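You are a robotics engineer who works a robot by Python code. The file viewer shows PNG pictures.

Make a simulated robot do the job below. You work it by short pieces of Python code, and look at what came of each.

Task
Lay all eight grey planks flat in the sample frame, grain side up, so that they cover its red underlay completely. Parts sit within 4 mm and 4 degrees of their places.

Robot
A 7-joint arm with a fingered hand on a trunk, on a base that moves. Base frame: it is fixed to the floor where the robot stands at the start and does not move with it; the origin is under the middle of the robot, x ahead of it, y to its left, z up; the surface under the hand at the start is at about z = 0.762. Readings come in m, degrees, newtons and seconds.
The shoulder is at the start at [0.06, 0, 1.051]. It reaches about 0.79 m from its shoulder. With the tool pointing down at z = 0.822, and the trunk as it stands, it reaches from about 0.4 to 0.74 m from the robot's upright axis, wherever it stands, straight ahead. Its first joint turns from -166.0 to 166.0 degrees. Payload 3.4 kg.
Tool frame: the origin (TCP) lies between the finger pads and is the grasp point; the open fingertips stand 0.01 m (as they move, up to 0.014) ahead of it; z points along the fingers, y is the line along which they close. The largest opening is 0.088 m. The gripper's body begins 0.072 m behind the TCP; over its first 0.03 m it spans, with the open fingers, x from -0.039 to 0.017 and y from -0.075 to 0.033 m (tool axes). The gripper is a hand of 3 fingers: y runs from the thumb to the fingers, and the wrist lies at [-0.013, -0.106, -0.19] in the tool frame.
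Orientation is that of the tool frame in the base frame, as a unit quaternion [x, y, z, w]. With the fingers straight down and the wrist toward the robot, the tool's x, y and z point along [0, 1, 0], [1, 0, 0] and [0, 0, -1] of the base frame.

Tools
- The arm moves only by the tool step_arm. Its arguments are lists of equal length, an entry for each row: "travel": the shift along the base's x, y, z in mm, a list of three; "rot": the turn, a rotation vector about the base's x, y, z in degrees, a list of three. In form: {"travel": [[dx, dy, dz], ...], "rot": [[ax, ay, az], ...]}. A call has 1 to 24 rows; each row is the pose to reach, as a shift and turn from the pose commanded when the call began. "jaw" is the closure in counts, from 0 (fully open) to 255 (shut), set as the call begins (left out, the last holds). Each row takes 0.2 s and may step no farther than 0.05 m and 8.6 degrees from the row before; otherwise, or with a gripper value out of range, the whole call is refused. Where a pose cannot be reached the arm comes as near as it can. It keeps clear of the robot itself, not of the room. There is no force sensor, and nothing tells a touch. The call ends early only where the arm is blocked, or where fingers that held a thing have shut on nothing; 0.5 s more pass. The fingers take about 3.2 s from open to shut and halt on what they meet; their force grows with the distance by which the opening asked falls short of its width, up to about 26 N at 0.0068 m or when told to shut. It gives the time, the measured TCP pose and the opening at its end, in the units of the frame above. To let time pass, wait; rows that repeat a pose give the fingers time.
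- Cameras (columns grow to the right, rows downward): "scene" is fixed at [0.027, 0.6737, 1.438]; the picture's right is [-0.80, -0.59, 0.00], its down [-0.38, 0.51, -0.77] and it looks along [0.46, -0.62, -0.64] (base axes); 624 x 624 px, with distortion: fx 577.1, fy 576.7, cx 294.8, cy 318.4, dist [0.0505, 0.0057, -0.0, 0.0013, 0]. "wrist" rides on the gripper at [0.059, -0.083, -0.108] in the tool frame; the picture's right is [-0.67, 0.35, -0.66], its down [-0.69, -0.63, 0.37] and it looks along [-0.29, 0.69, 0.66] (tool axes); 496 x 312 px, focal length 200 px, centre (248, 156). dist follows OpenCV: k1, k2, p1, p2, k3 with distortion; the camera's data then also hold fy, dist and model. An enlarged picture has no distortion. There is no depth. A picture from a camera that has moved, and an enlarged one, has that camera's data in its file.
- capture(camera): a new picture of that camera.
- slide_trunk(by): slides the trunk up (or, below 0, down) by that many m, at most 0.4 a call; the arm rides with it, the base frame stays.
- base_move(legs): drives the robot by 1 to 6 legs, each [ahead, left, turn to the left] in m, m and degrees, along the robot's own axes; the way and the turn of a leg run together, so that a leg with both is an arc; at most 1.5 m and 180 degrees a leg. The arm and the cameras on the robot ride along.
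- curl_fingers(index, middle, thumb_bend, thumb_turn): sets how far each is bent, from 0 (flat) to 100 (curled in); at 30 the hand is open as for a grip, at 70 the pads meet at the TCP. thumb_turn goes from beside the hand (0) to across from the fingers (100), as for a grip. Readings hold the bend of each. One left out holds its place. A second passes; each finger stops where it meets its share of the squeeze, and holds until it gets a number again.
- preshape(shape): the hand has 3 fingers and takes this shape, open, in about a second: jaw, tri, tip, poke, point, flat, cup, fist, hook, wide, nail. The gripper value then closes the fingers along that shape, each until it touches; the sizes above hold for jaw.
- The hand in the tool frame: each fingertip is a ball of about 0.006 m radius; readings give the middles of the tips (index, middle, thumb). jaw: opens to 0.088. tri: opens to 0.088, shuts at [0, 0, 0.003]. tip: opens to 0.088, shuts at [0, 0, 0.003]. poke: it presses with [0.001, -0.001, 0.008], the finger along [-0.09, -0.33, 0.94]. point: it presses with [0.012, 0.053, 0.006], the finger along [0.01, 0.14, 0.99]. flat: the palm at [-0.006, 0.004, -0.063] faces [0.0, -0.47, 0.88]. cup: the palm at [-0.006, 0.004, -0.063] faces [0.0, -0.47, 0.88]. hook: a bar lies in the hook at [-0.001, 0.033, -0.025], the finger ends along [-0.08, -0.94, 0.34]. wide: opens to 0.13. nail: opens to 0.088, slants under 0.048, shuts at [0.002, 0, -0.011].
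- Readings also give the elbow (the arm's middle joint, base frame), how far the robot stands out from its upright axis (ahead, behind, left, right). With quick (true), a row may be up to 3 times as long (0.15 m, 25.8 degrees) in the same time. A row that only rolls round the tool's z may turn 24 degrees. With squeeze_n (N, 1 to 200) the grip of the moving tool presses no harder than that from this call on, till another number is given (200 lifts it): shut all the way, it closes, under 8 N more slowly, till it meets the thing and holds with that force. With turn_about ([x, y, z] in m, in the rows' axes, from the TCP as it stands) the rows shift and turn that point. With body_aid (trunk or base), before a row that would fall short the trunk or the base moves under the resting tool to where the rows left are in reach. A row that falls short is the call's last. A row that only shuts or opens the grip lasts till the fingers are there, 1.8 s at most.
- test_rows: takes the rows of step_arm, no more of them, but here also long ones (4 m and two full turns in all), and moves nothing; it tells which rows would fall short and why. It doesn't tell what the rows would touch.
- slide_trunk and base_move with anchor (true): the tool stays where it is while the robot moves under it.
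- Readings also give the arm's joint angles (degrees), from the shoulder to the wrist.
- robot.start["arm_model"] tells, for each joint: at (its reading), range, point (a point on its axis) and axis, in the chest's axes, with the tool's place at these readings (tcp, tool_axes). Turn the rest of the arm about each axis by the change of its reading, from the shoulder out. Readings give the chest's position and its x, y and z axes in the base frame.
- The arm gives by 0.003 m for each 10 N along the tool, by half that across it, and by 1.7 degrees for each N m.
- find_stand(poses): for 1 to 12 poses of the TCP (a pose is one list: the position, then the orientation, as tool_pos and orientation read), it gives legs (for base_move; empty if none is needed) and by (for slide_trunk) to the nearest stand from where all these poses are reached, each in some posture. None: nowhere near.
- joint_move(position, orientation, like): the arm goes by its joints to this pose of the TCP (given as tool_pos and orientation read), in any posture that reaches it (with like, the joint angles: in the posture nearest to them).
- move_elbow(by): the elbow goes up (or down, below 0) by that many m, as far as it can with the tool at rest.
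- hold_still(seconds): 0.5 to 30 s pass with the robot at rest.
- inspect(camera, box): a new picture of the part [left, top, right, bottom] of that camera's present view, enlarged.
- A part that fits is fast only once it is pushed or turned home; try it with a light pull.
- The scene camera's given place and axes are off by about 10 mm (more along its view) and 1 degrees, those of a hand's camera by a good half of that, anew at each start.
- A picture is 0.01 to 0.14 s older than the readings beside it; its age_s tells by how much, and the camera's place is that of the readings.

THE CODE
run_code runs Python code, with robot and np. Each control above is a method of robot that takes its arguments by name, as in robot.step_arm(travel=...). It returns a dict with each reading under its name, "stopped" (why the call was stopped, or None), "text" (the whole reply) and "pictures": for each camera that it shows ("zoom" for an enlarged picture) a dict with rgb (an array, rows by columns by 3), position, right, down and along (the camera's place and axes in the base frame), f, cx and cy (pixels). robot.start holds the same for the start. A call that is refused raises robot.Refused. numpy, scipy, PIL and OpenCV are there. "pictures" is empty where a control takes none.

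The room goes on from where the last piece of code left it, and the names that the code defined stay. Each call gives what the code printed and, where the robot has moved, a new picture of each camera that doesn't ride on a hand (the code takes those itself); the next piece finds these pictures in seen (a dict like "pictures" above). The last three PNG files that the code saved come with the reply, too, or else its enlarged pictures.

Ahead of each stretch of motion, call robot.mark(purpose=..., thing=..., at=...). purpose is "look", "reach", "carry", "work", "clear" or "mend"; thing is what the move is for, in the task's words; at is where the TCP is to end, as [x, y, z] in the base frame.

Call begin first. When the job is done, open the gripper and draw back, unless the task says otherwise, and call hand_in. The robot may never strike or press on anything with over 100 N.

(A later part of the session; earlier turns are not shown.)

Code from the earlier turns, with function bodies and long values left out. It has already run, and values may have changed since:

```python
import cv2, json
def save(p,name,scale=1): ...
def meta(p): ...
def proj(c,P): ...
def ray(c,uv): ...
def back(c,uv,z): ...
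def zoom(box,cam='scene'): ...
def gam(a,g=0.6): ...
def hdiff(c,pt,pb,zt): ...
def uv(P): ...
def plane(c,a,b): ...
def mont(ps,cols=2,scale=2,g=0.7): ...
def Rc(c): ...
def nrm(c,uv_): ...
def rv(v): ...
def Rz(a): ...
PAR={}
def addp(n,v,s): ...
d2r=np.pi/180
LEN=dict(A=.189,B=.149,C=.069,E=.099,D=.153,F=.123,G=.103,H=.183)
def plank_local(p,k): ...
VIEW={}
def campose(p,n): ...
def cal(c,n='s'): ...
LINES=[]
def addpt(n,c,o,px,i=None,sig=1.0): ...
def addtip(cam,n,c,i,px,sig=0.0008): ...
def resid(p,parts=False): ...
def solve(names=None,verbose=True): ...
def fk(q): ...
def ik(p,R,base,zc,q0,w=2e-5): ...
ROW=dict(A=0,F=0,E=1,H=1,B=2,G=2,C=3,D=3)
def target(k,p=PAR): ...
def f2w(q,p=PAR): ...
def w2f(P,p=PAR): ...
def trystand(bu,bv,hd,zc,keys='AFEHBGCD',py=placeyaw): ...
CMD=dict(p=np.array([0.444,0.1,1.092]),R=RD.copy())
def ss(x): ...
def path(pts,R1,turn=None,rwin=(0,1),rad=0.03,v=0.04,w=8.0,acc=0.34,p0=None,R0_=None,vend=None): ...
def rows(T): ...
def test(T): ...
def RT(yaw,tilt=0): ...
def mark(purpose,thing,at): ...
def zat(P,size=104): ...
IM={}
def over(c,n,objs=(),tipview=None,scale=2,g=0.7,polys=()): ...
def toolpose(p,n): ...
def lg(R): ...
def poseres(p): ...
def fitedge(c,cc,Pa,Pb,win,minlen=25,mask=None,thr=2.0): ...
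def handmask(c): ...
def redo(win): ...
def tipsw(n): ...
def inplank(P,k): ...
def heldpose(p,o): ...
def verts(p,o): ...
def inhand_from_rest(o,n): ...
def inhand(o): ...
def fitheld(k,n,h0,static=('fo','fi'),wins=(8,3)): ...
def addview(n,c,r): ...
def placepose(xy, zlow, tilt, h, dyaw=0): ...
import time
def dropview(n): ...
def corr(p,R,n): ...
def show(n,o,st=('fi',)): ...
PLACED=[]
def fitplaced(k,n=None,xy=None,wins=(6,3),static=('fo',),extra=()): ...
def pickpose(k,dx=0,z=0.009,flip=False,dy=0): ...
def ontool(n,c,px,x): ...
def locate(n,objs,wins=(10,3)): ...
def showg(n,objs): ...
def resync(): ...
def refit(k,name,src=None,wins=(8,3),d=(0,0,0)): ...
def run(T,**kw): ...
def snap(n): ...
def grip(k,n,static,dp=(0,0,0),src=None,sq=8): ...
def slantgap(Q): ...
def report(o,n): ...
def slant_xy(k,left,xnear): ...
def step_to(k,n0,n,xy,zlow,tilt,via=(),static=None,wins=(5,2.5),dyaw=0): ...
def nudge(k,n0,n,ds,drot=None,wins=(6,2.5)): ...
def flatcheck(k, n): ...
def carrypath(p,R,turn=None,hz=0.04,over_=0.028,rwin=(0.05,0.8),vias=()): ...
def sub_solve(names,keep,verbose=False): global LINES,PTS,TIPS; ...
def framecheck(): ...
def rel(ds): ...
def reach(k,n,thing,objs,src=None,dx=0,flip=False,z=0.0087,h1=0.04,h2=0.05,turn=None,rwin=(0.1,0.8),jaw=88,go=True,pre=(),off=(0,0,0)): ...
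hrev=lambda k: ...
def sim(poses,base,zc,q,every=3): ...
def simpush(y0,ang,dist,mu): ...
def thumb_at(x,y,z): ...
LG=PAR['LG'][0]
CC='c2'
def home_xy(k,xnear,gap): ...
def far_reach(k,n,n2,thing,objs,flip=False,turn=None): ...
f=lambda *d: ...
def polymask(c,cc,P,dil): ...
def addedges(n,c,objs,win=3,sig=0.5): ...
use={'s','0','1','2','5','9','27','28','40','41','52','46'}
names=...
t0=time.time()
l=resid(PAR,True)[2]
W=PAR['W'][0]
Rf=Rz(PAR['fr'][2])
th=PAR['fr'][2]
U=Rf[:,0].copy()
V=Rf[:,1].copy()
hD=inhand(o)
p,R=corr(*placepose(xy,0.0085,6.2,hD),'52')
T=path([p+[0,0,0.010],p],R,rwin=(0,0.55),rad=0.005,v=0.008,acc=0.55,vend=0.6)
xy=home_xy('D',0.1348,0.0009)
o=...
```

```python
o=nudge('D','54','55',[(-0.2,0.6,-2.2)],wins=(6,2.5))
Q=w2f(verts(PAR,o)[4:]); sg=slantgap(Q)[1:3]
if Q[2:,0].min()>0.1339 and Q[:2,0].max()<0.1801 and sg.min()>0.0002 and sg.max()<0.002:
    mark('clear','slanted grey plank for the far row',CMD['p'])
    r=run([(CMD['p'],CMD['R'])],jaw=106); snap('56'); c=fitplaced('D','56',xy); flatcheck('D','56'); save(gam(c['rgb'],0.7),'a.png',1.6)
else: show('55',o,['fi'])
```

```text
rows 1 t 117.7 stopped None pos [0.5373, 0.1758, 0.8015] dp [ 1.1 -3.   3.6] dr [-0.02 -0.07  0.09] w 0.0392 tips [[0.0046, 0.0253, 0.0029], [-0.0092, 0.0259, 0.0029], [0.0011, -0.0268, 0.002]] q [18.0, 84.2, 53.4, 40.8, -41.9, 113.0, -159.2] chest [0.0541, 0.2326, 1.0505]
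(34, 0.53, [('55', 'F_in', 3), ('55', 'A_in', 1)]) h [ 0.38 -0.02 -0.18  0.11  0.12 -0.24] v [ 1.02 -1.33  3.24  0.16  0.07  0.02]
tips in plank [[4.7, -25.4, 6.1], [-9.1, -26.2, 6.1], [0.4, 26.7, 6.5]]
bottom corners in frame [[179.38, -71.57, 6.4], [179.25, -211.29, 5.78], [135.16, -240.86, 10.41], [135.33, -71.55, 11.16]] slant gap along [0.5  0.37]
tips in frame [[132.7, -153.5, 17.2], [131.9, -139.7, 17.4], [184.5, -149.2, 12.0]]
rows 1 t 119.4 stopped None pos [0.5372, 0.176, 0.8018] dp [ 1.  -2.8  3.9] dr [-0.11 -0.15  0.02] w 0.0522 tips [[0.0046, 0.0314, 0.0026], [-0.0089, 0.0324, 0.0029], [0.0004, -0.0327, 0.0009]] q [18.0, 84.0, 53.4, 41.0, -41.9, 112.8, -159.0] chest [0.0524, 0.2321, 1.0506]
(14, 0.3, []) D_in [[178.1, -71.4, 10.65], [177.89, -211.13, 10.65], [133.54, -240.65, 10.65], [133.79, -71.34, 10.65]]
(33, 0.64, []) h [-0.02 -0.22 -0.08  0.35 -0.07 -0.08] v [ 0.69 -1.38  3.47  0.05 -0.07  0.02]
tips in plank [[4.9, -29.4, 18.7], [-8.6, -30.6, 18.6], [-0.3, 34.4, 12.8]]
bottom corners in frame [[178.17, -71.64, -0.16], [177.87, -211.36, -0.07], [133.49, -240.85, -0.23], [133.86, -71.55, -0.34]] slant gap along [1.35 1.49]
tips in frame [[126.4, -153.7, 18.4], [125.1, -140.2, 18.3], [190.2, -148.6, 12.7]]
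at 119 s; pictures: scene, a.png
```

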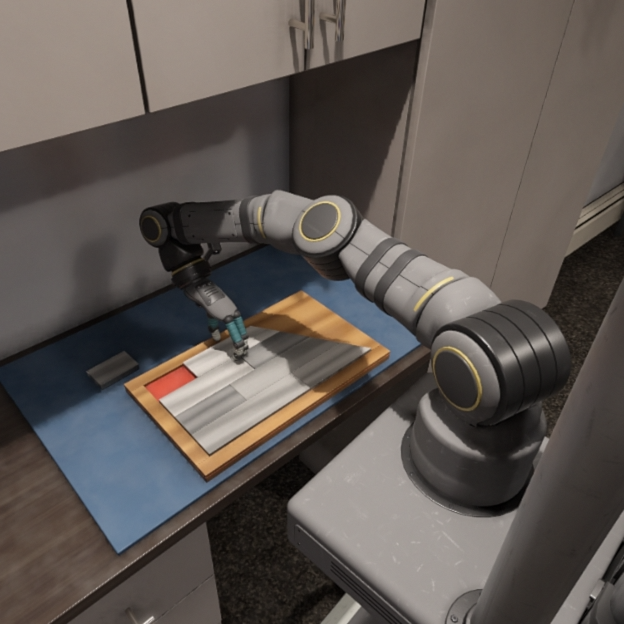

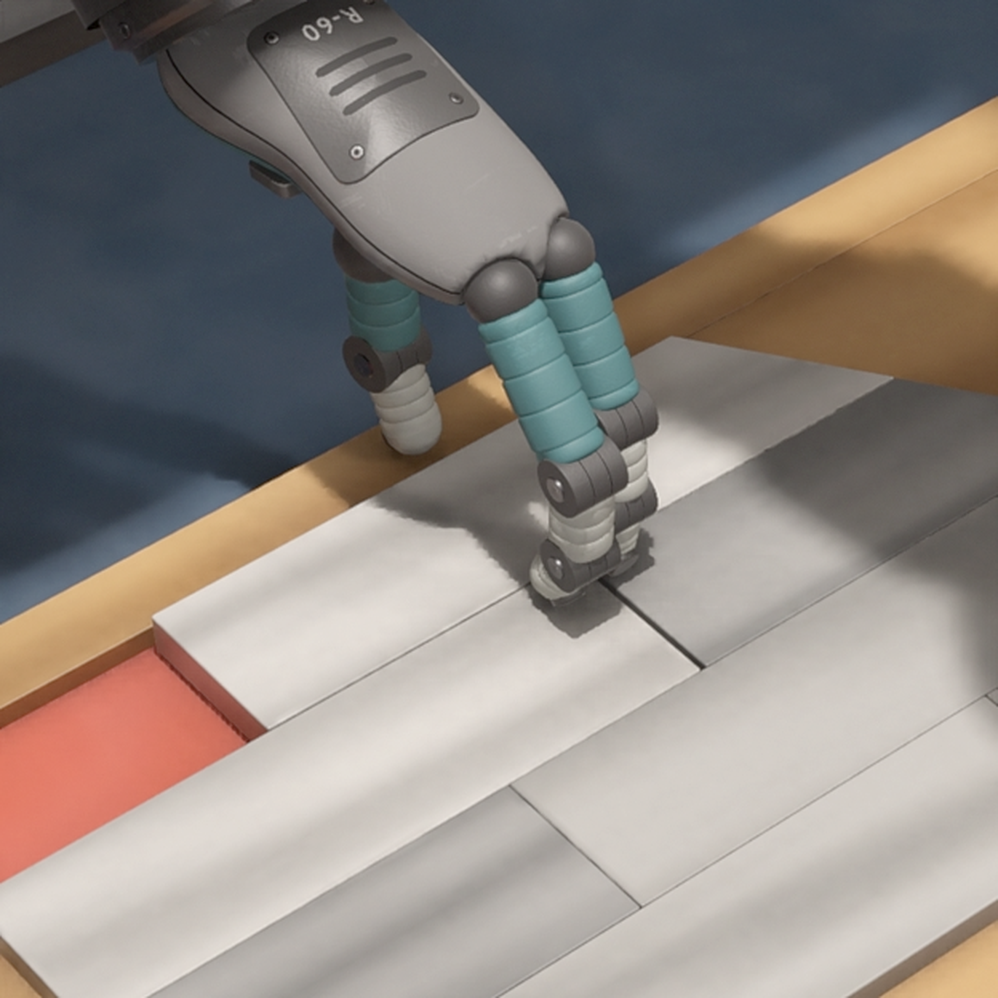

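```python
far_reach('C','57','58','last short grey plank',['C','fo'],turn=-177)
```

```text
24 every row is in reach
fingertips at the last pose, as now bent (base frame): [[0.697, 0.318, 0.779], [0.695, 0.304, 0.779], [0.632, 0.322, 0.78]]
24
rows 24 t 124.8 stopped None pos [0.6649, 0.3185, 0.8127] dp [ 0.3 -0.2  2.3] dr [0.09 0.07 0.01] w 0.0575 tips [[0.0051, 0.0351, 0.0038], [-0.009, 0.0327, 0.0032], [-0.0003, -0.0353, 0.0031]] q [-36.1, 50.1, -23.9, 88.6, 9.5, 10.2, 19.3] chest [0.0538, 0.2324, 1.0505]
(6, 0.28, []) v [ 0.37  0.09  1.01  0.12  0.11 -0.09]
rows 4 t 126.1 stopped None pos [0.6652, 0.3183, 0.7813] dp [ 0.9 -0.4  1.9] dr [-0.07  0.09  0.01] w 0.0575 tips [[0.0051, 0.0351, 0.0038], [-0.009, 0.0327, 0.0032], [-0.0003, -0.0353, 0.0031]] q [-35.3, 54.9, -22.9, 86.9, 10.1, 7.3, 19.9] chest [0.0538, 0.2324, 1.0505]
(5, 0.23, []) v [ 1.1   0.22  0.55  0.01  0.09 -0.02]
[[-6.4, 36.3, 4.5], [7.7, 33.9, 5.1], [-0.9, -34.1, 5.3]] TCP [-1.2  1.2  8.3]
at 126 s; pictures: scene, a.png
```

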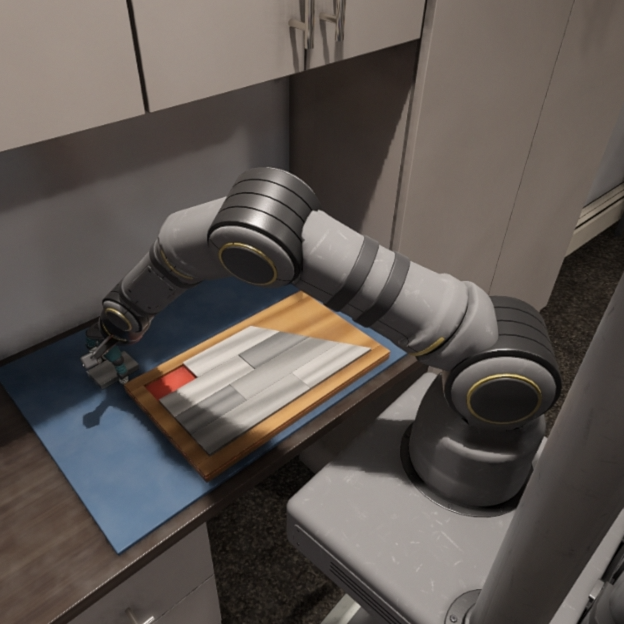

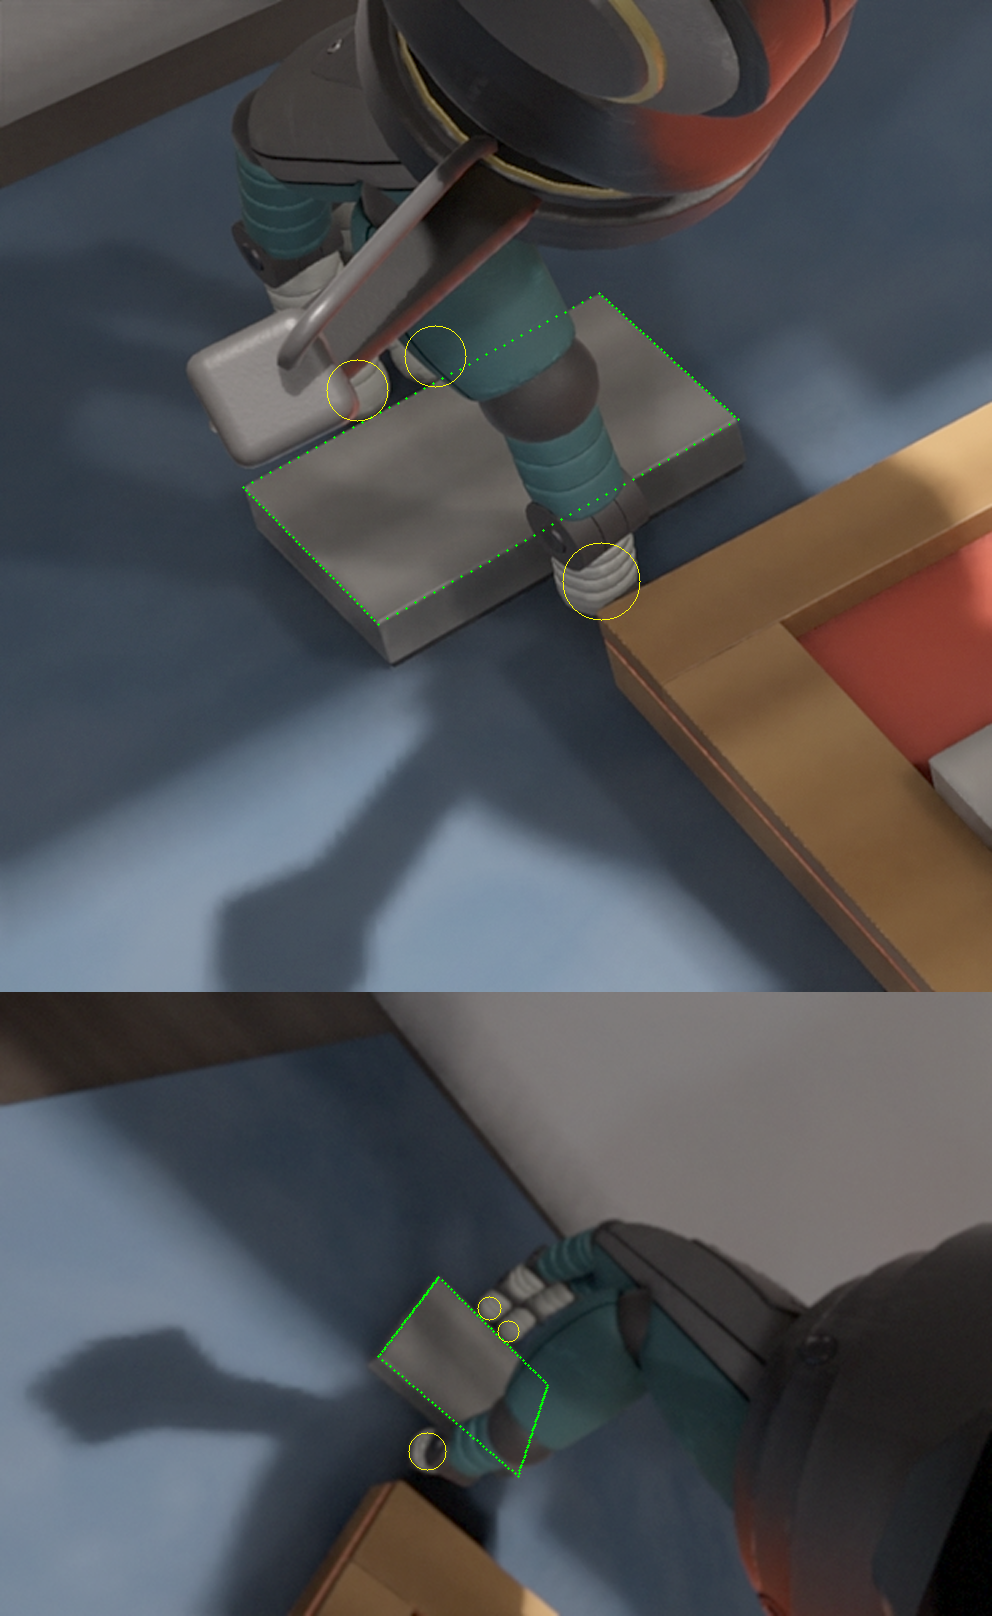

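```python
for k in 'AFEHGBD': fitplaced(k)
o,r=grip('C','59',('fo',),dp=(-0.0006,0,0.0009),sq=9)
hC=inhand(o); LC=PAR['LC'][0]
xy=np.array([0.1352+W/2,-0.0714+0.0033+LC/2])
p,R=placepose(xy,0.0095,6.8,hC); p=p-PAR[CC][:3]-[-0.001,0.0,0.001]
T=carrypath(p,R,hz=0.042,over_=0.02)
tr=test(T+[(p-[0,0,0.005],R)])
if 'every row' in tr['text'] and 0.036<r['width']<0.044:
    mark('carry','last short grey plank',p-[0,0.002,0.004])
    r=run(T); snap('60'); o=fitheld('C','60',hC,static=['fo','fi','B_in','D_in'],wins=(10,4,2.5)); report(o,'60'); show('60',o,['fi','B_in','D_in'])
```

```text
(4, 0.54, []) A_in [[44.27, -0.49, 10.65], [44.25, -190.09, 10.65], [-0.06, -190.09, 10.65], [-0.04, -0.48, 10.65]]
(4, 0.21, []) F_in [[44.39, -189.97, 10.65], [44.28, -299.64, 10.65], [-0.06, -329.19, 10.65], [0.08, -189.93, 10.65]]
(4, 0.2, []) E_in [[88.97, -0.44, 10.65], [89.05, -99.94, 10.65], [44.74, -99.97, 10.65], [44.66, -0.48, 10.65]]
(4, 0.24, []) H_in [[88.95, -100.18, 10.65], [88.47, -269.58, 10.65], [44.08, -299.04, 10.65], [44.64, -100.05, 10.65]]
(4, 0.7, []) G_in [[133.49, -150.41, 10.65], [133.88, -239.69, 10.65], [89.7, -269.47, 10.65], [89.18, -150.6, 10.65]]
(4, 0.18, []) B_in [[133.11, -0.25, 10.65], [133.39, -149.65, 10.65], [89.08, -149.74, 10.65], [88.8, -0.33, 10.65]]
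(4, 0.12, []) D_in [[178.06, -71.46, 10.65], [177.76, -211.18, 10.65], [133.38, -240.67, 10.65], [133.75, -71.36, 10.65]]
rows 5 t 127.6 stopped None pos [0.6646, 0.3174, 0.7813] dp [ 0.9 -1.3  1. ] dr [-0.16  0.01  0.01] w 0.0391 tips [[0.0049, 0.0258, 0.0028], [-0.0092, 0.0264, 0.0028], [0.0005, -0.0256, 0.0021]] q [-35.4, 54.7, -22.9, 87.5, 10.1, 6.9, 19.9] chest [0.0536, 0.2323, 1.0505]
(9, 0.16, []) h [ 0.1  -0.89 -0.39 -0.1   0.09 -0.47] v [-0.01 -0.28 -0.42 -0.02  0.08 -0.01]
tips in plank [[-5.8, 26.2, 5.5], [8.3, 26.9, 5.6], [-0.9, -25.2, 6.1]]
TCP over mat 8.26 plank bottom [-0.07 -0.13 -0.    0.06] [53.0, 52.0, 52.0, 100.0]
12 every row is in reach
fingertips at the last pose, as now bent (base frame): [[0.588, 0.29, 0.794], [0.586, 0.276, 0.793], [0.536, 0.295, 0.801]]
rows 11 t 130.4 stopped None pos [0.561, 0.2891, 0.803] dp [-1.6 -1.6 -0.3] dr [-0.06 -0.16  0.2 ] w 0.039 tips [[0.0049, 0.0258, 0.0028], [-0.0091, 0.0253, 0.002], [0.0005, -0.0256, 0.0021]] q [-37.4, 36.7, -23.4, 113.3, 8.7, 4.6, 18.0] chest [0.0536, 0.2323, 1.0505]
(21, 0.29, [('60', 'fi', 0), ('60', 'B_in', 0)]) h [-0.13 -0.31  0.   -0.2  -0.46  0.34] v [-0.85 -0.88 -1.33  0.18 -0.2   0.07]
tips in plank [[-5.8, 26.5, 5.7], [8.2, 26.1, 6.4], [-1.2, -24.9, 6.1]]
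bottom corners in frame [[179.22, 0.56, 7.03], [179.9, -68.84, 7.37], [135.9, -69.25, 12.62], [135.22, 0.15, 12.28]] slant gap along [142.52 171.49]
tips in frame [[184.5, -28.3, 12.3], [184.3, -42.3, 13.1], [133.6, -33.4, 18.8]]
at 130 s; pictures: scene, a.png
```

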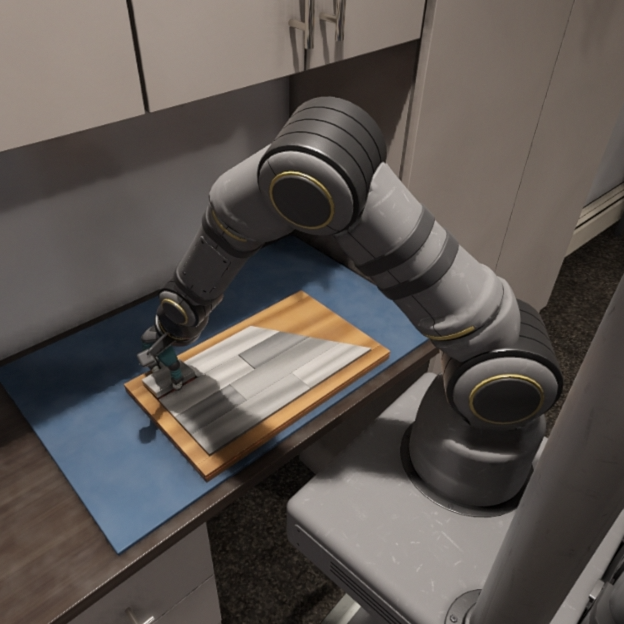

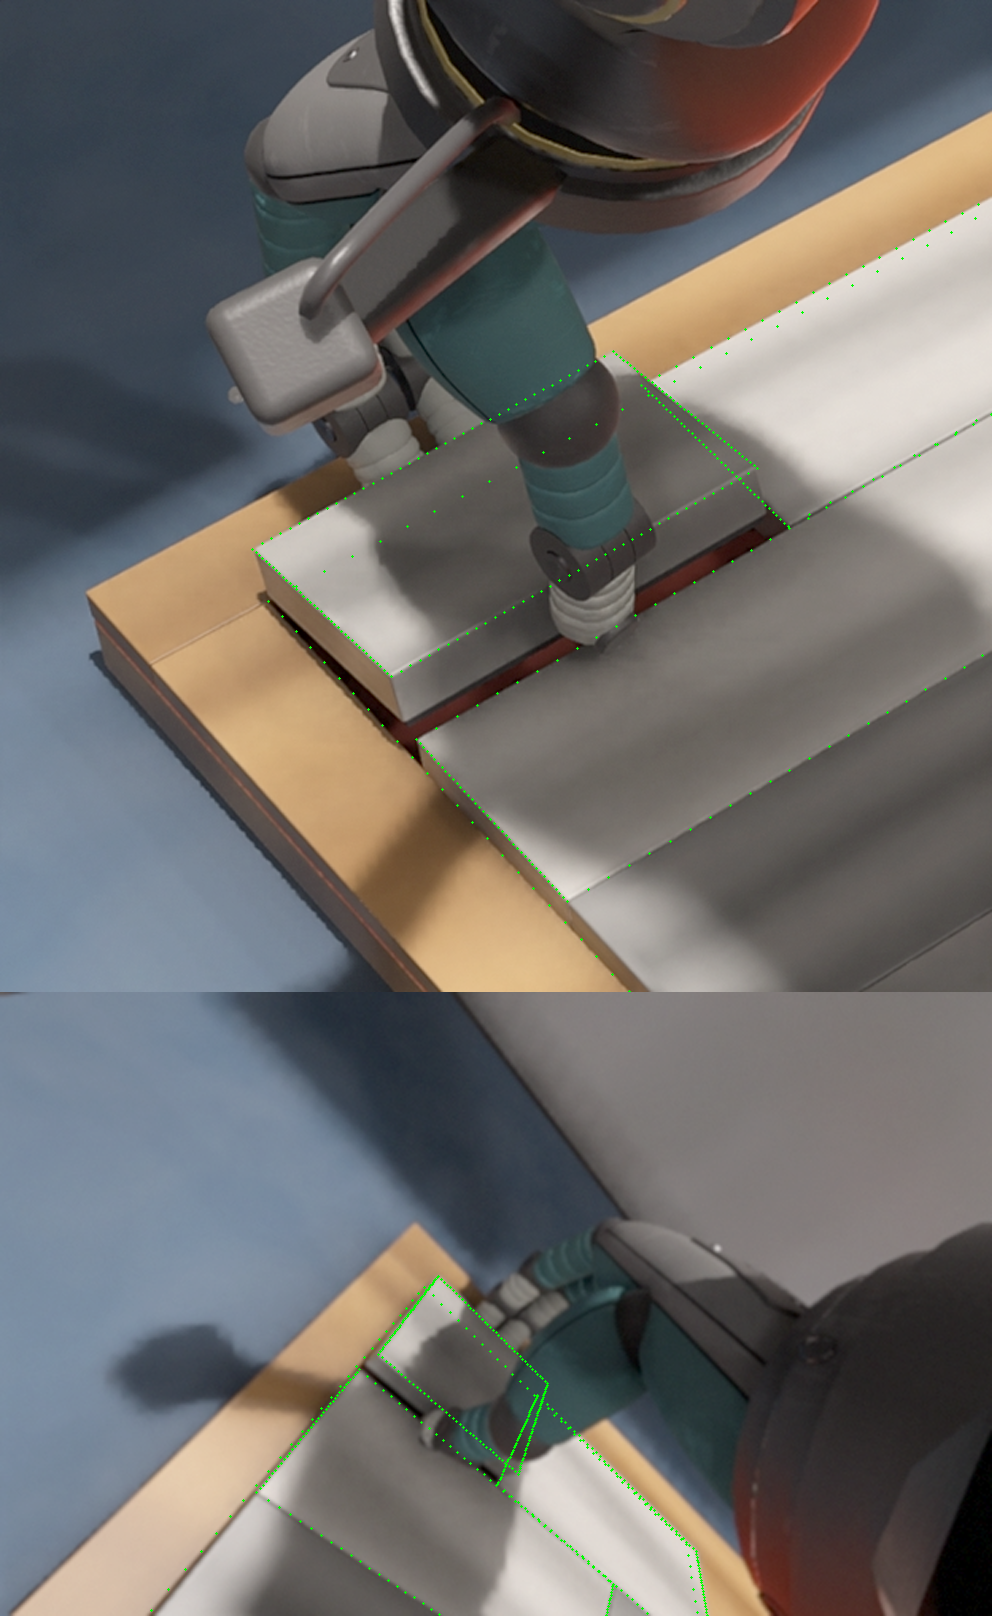

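```python
o=nudge('C','60','61',[(-0.3,-1.8,0),(-0.3,-1.8,-1.1)],[(0,0,-0.6),(0,0,-0.6)],wins=(6,2.5))
Q=w2f(verts(PAR,o)[4:])
if Q[2:,0].min()>0.1342 and Q[:2,0].max()<0.1802 and Q[:,1].max()<-0.0005 and Q[:,1].min()>-0.0713:
    mark('clear','last short grey plank',CMD['p'])
    r=run([(CMD['p'],CMD['R'])],jaw=106); snap('62'); c=fitplaced('C','62',[0.1345+W/2,-0.0705+LC/2]); flatcheck('C','62'); save(gam(c['rgb'],0.7),'a.png',1.6)
else: show('61',o,['fi'])
```

```text
rows 2 t 131.3 stopped None pos [0.5629, 0.2869, 0.8027] dp [ 0.9 -2.1  0.5] dr [ 0.07 -0.17  0.31] w 0.0388 tips [[0.0053, 0.0238, 0.003], [-0.0091, 0.0253, 0.002], [-0.0006, -0.027, 0.0018]] q [-37.6, 36.7, -23.8, 113.5, 8.9, 4.6, 18.2] chest [0.0536, 0.2323, 1.0505]
(27, 0.46, [('61', 'B_in', 0)]) h [-0.3  -0.24 -0.13  0.33  1.08  0.96] v [-0.69 -1.41 -0.39  0.12 -0.16  0.1 ]
tips in plank [[-6.1, 24.9, 5.1], [8.3, 26.2, 6.3], [-0.9, -26.0, 6.4]]
bottom corners in frame [[178.8, -1.87, 7.82], [179.8, -71.27, 6.8], [135.78, -71.97, 11.82], [134.78, -2.58, 12.84]] slant gap along [140.16 168.84]
tips in frame [[182.5, -30.5, 12.1], [184.1, -44.9, 13.0], [132.2, -36.5, 19.1]]
at 131 s; pictures: scene, a.png
```

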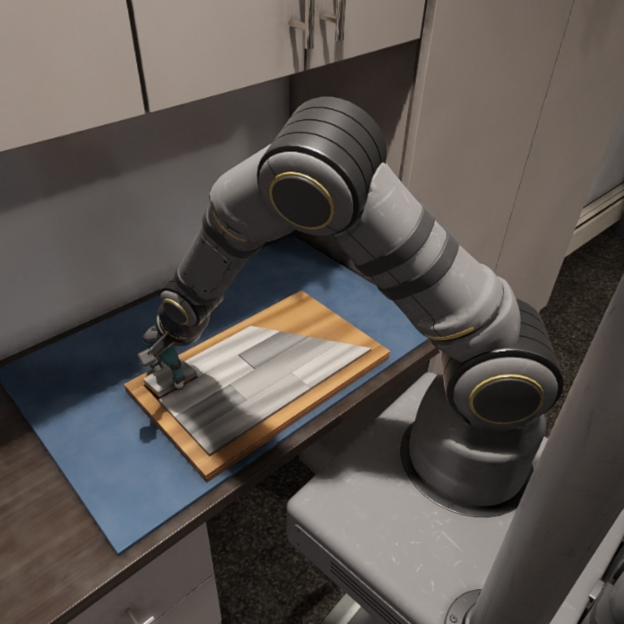

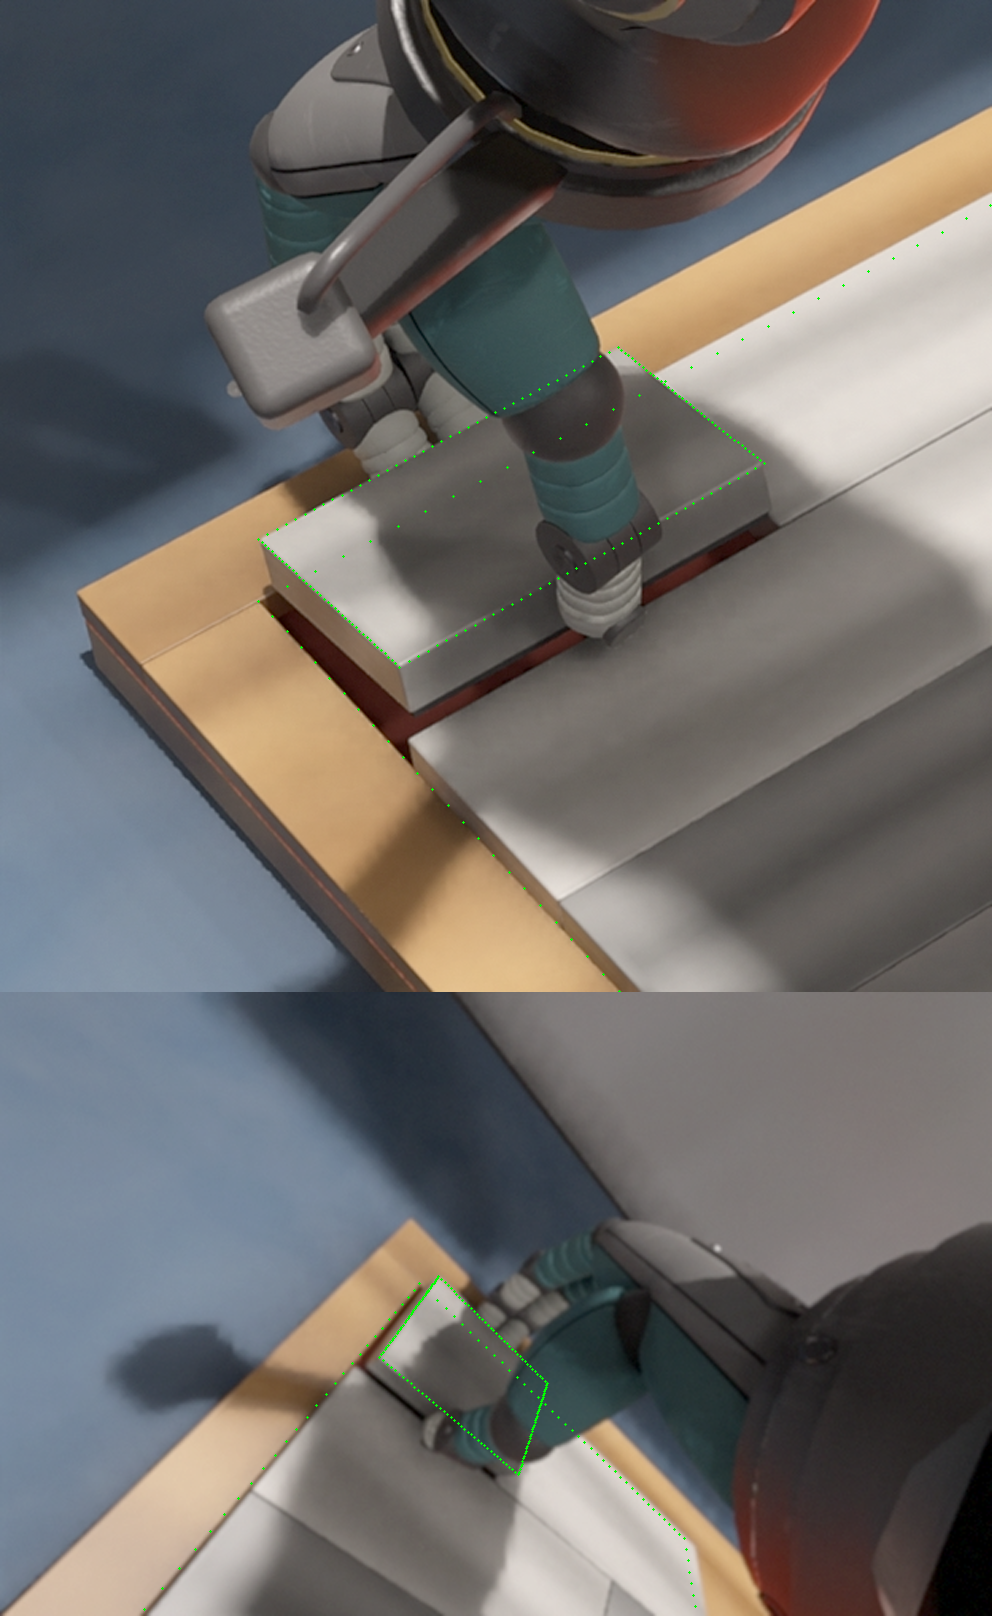

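```python
o=nudge('C','61','62',[(0,1.2,0)],[(0,0,-0.8)],wins=(6,2.5))
Q=w2f(verts(PAR,o)[4:])
if Q[2:,0].min()>0.1342 and Q[:2,0].max()<0.1802 and Q[:,1].max()<-0.0004 and Q[:,1].min()>-0.0712:
    mark('clear','last short grey plank',CMD['p'])
    r=run([(CMD['p'],CMD['R'])],jaw=106); snap('63'); c=fitplaced('C','63',[0.1345+W/2,-0.0705+LC/2]); flatcheck('C','63'); save(gam(c['rgb'],0.7),'a.png',1.6)
else: show('62',o,['fi'])
```

```text
rows 1 t 131.8 stopped None pos [0.5627, 0.2874, 0.8035] dp [ 0.5 -2.8  1.3] dr [ 0.02 -0.16  0.13] w 0.0388 tips [[0.0053, 0.0238, 0.003], [-0.0091, 0.0253, 0.002], [-0.0006, -0.027, 0.0018]] q [-39.1, 37.0, -25.1, 113.4, 9.4, 5.0, 19.2] chest [0.0536, 0.2324, 1.0505]
(27, 0.5, [('62', 'B_in', 0)]) h [-0.01  0.09  0.14  0.12 -0.   -0.13] v [-0.78 -1.92  0.13  0.11 -0.13  0.02]
tips in plank [[-6.2, 24.8, 5.2], [8.2, 26.1, 6.4], [-0.8, -26.1, 6.6]]
bottom corners in frame [[179.5, -1.56, 8.21], [179.27, -70.95, 7.23], [135.24, -70.88, 12.18], [135.46, -1.48, 13.16]] slant gap along [140.82 170.3 ]
tips in frame [[182.6, -30.1, 12.7], [184.0, -44.6, 13.5], [132.2, -35.4, 19.6]]
rows 1 t 133.1 stopped None pos [0.5617, 0.2878, 0.8031] dp [-0.5 -2.4  0.9] dr [ 0.02 -0.16  0.13] w 0.051 tips [[0.005, 0.0309, 0.0032], [-0.0089, 0.0321, 0.0031], [0.0004, -0.034, 0.003]] q [-39.4, 37.1, -25.3, 113.3, 9.5, 5.0, 19.4] chest [0.0536, 0.2323, 1.0505]
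(10, 0.28, []) C_in [[178.9, -2.31, 10.65], [178.4, -71.72, 10.65], [134.09, -71.4, 10.65], [134.59, -1.99, 10.65]]
(24, 0.42, [('63', 'B_in', 0)]) h [ 1.56  0.38  0.38 -0.08  0.14  0.2 ] v [-0.79 -1.19 -0.2   0.1  -0.15 -0.09]
tips in plank [[-5.5, 32.6, 11.7], [8.4, 33.7, 11.7], [-1.6, -31.9, 19.2]]
bottom corners in frame [[179.1, -0.65, -0.29], [178.79, -70.05, -0.45], [134.48, -69.85, -0.4], [134.79, -0.45, -0.24]] slant gap along [142.05 171.84]
tips in frame [[189.5, -29.9, 11.3], [190.5, -43.8, 11.3], [124.9, -33.6, 18.9]]
at 133 s; pictures: scene, a.png
```

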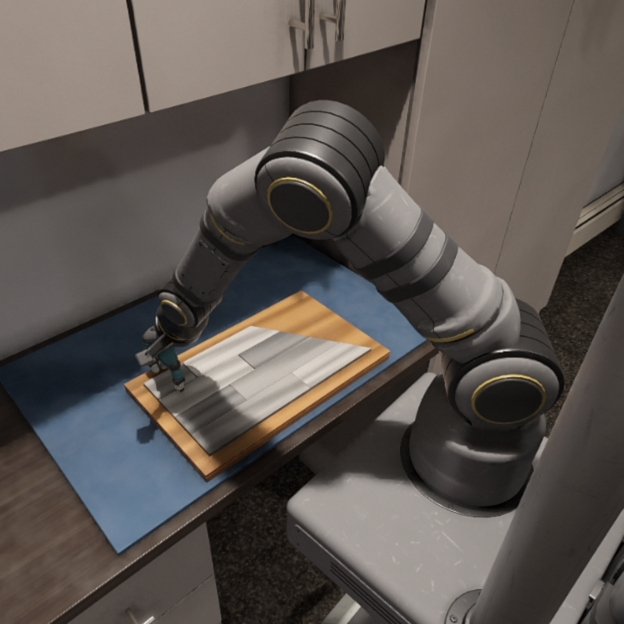

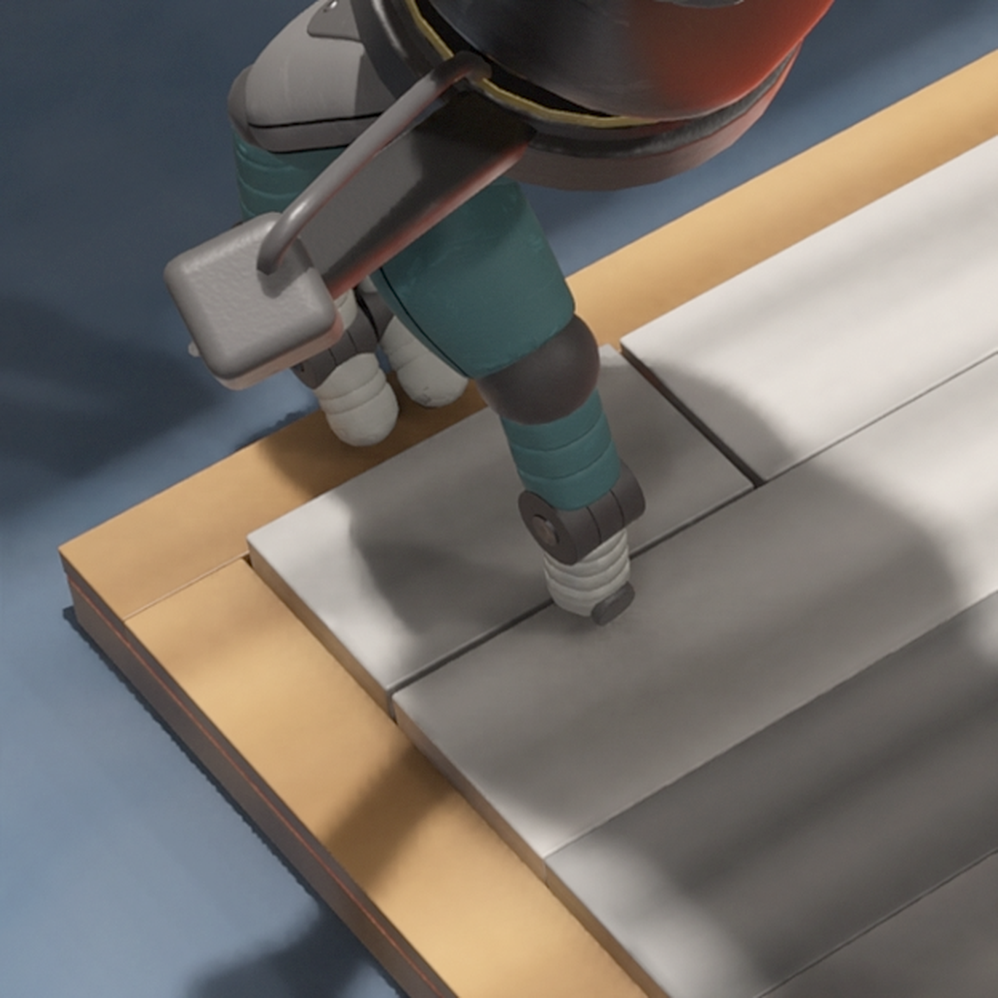

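```python
e=0.43*U+0.33*V+np.array([0,0,0.95]); R=RT(th)
T=path([CMD['p']+[0,0,0.05],e],R,rwin=(0.15,0.95),rad=0.03)
tr=test(T)
if 'every row' in tr['text']:
    mark('clear','sample frame with the planks',e)
    r=run(T,jaw=0); snap('64')
    PAR['pC_in'][:2]=f2w([0.1568,-0.0352,0])[:2]; PAR['pG_in'][:2]=f2w([0.1110,-0.1513-LG/2,0])[:2]; PAR['pG_in'][2]=th-np.pi/2
    w,l=PAR['fd'][:2]; nomL=dict(A=190,E=100,B=150,C=70,F=125,H=185,G=105,D=155); first=dict(F='A',H='E',G='B',D='C')
    for k in 'AFEHBGCD':
        fitplaced(k,wins=(3,2)); q=PAR['p'+k+'_in']; c_=w2f([q[0],q[1],0])*1000
        nom=np.array([w*500+(ROW[k]-1.5)*45,-0.4-(nomL[first[k]] if k in first else 0)-nomL[k]/2]); print('   off place mm',(c_[:2]-nom).round(1),'deg',round((q[2]-th)/d2r+90,2))
    framecheck()
    save(gam(zoom([115,240,395,520])['rgb'],0.8),'a.png',2)
    save(mont([IM['64']['w'],zoom([20,130,310,312],'wrist')],1),'b.png')
    save(mont([zoom([135,335,265,465]),zoom([245,285,375,415])],2,1.5),'c.png')
```

```text
8 every row is in reach
fingertips at the last pose, as now bent (base frame): [[0.52, 0.233, 0.948], [0.518, 0.219, 0.948], [0.456, 0.241, 0.948]]
rows 8 t 135.8 stopped None pos [0.4864, 0.2361, 0.9505] dp [-1.8  0.6  0.5] dr [-0.06  0.25 -0.1 ] w 0.0817 tips [[0.0049, 0.0479, 0.0034], [-0.0095, 0.0504, 0.0042], [-0.0003, -0.0499, 0.001]] q [-135.3, 9.6, -127.2, 135.3, -6.8, 15.0, 21.7] chest [0.0546, 0.2321, 1.0504]
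(4, 0.38, []) A_in [[44.29, -0.55, 10.65], [44.22, -190.16, 10.65], [-0.09, -190.14, 10.65], [-0.02, -0.54, 10.65]]
   off place mm [-0.8  0.1] deg -0.02
(4, 0.21, []) F_in [[44.39, -189.97, 10.65], [44.28, -299.64, 10.65], [-0.06, -329.19, 10.65], [0.08, -189.93, 10.65]]
   off place mm [-0.7  0.7] deg -0.06
(4, 0.2, []) E_in [[89.07, -0.57, 10.65], [89.01, -100.07, 10.65], [44.69, -100.04, 10.65], [44.76, -0.55, 10.65]]
   off place mm [-1.   0.1] deg -0.04
(4, 0.21, []) H_in [[88.83, -100.17, 10.65], [88.49, -269.57, 10.65], [44.12, -299.07, 10.65], [44.52, -100.08, 10.65]]
   off place mm [-1.4  0.7] deg -0.12
(4, 0.59, []) B_in [[134.36, -0.43, 10.65], [133.61, -149.83, 10.65], [89.3, -149.61, 10.65], [90.04, -0.21, 10.65]]
   off place mm [-1.1  0.4] deg -0.29
(4, 0.44, []) G_in [[133.71, -151.24, 10.65], [133.47, -240.52, 10.65], [89.08, -269.99, 10.65], [89.4, -151.12, 10.65]]
   off place mm [-1.5 -0.3] deg -0.15
(4, 0.08, []) C_in [[178.82, -0.52, 10.65], [178.39, -69.92, 10.65], [134.07, -69.64, 10.65], [134.51, -0.24, 10.65]]
   off place mm [-1.4  0.3] deg -0.36
(4, 0.12, []) D_in [[178.07, -71.47, 10.65], [177.75, -211.19, 10.65], [133.37, -240.68, 10.65], [133.76, -71.37, 10.65]]
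   off place mm [-2.2 -0.8] deg -0.13
frame shift [('f1', 0, -0.0), ('f1', 1, 0.04), ('f1', 3, 0.06), ('f2', 1, 0.05), ('f2', 2, 0.05), ('f3', 2, 0.04), ('f3', 3, 0.02)]
at 138 s; pictures: scene, a.png, b.png, c.png
```

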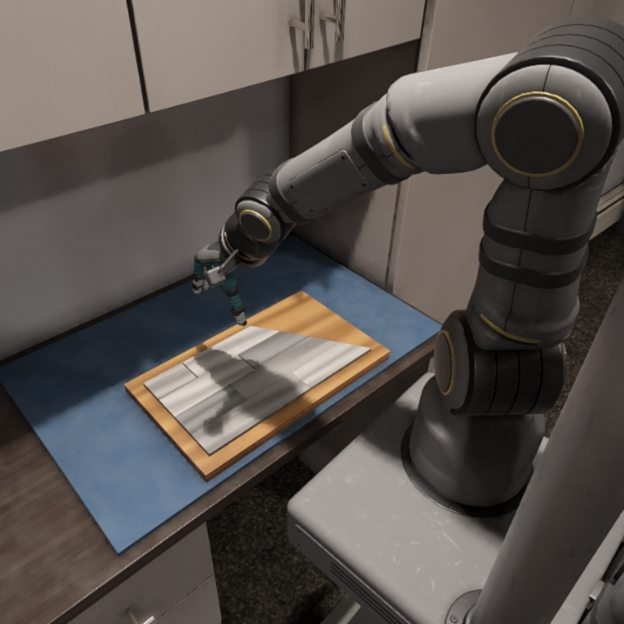

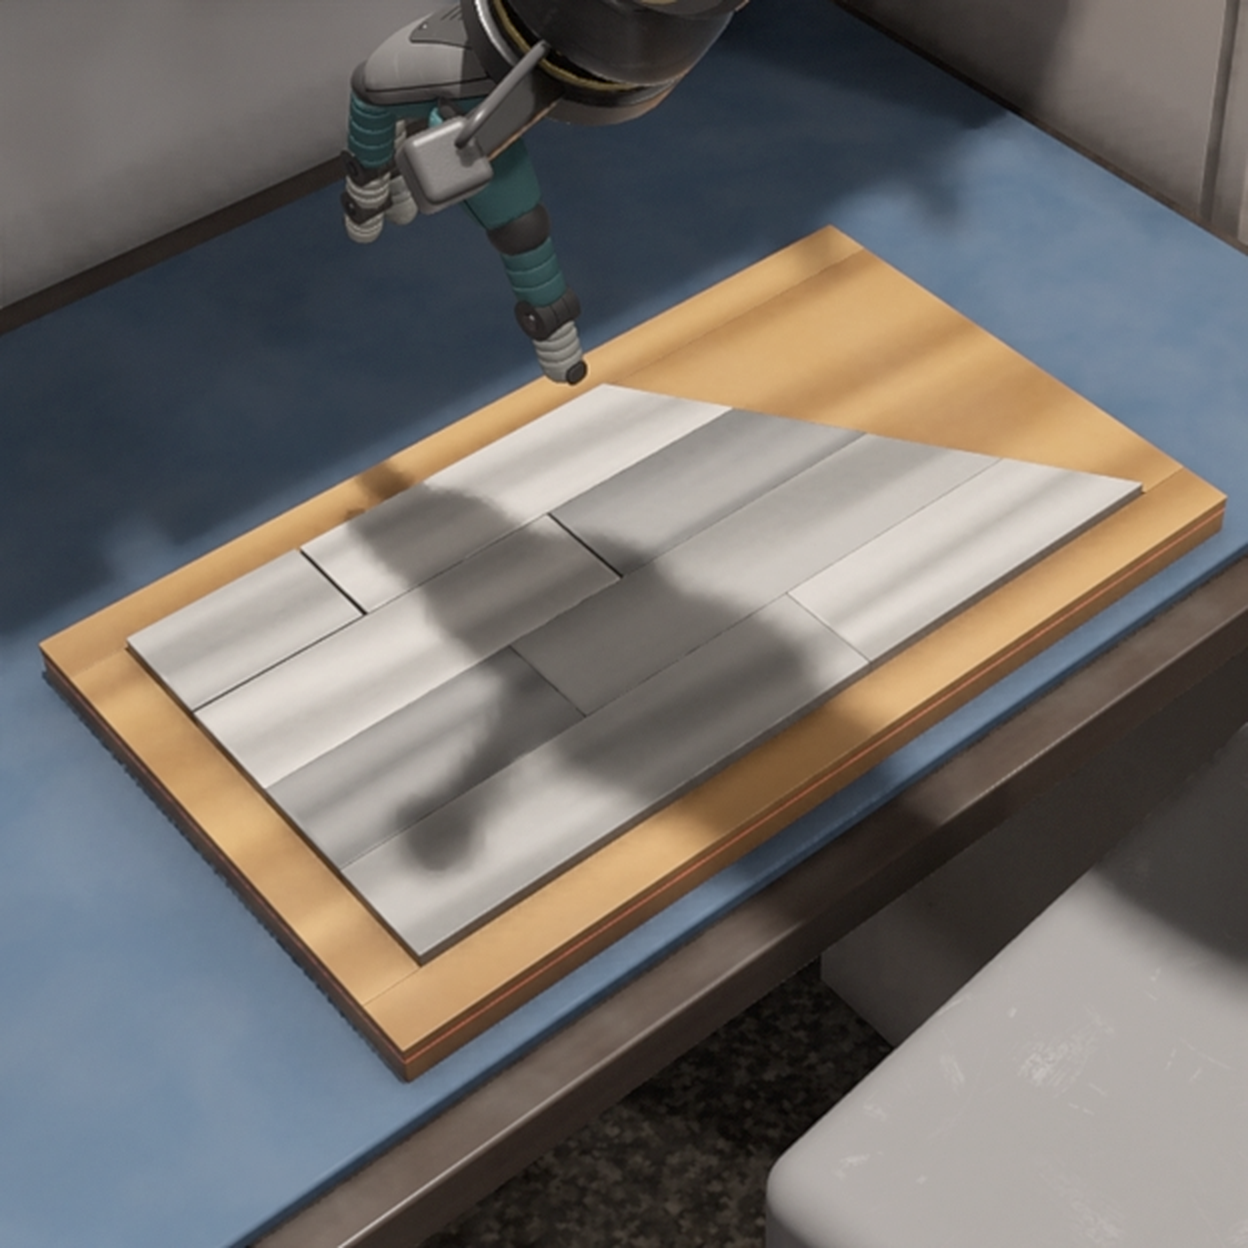

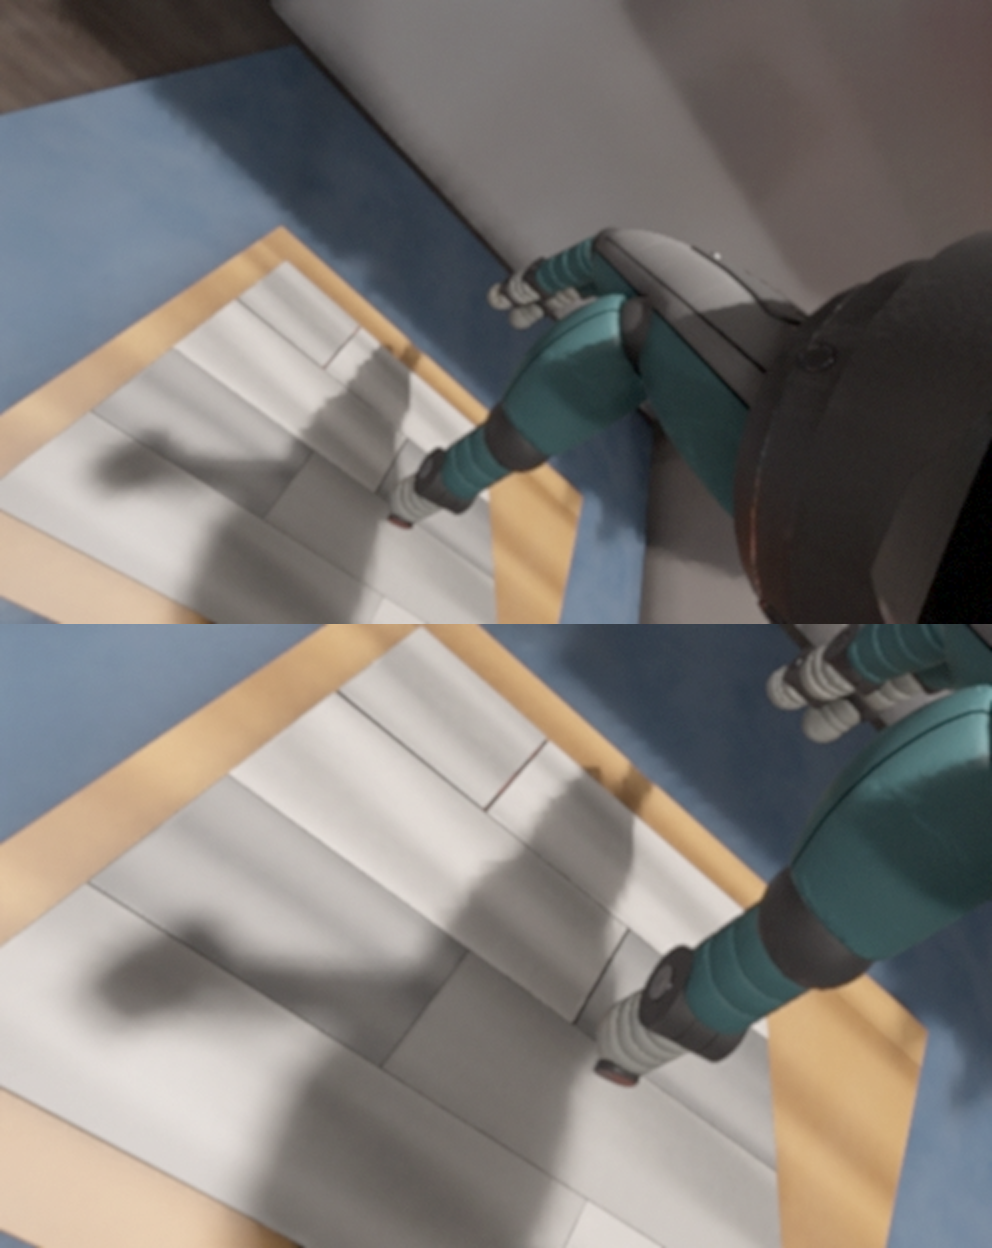

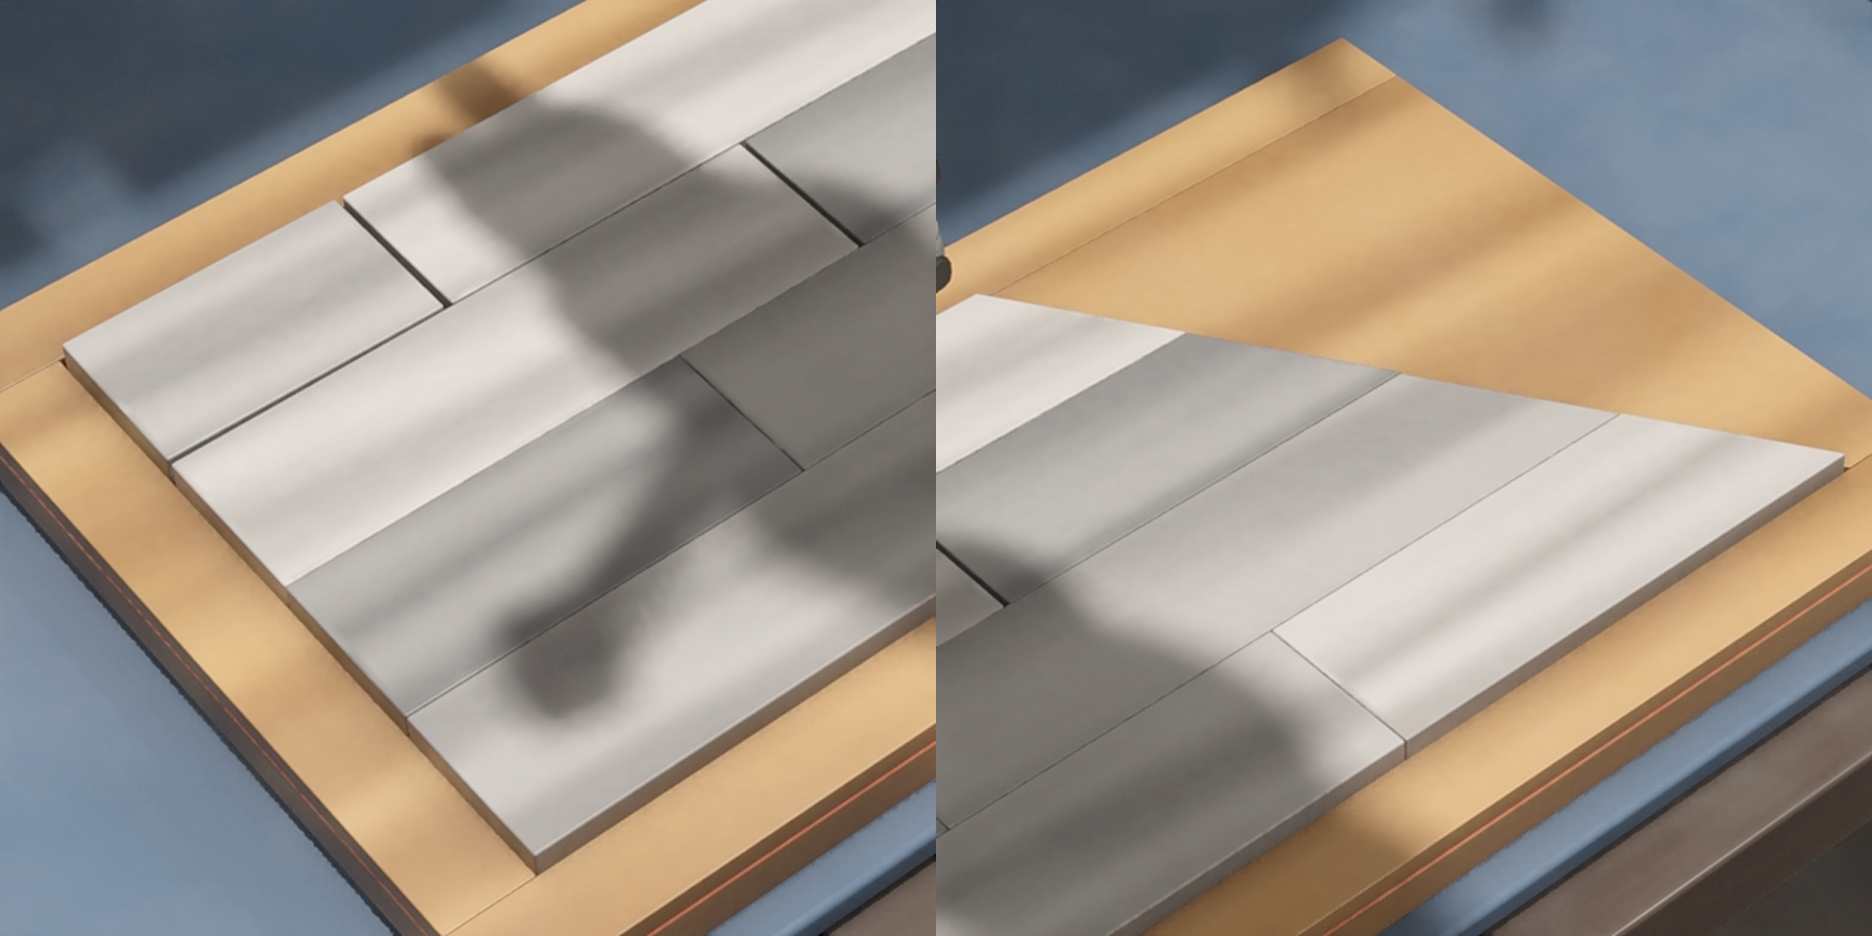

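Request:
hand_in()

```text
Handed in.
```

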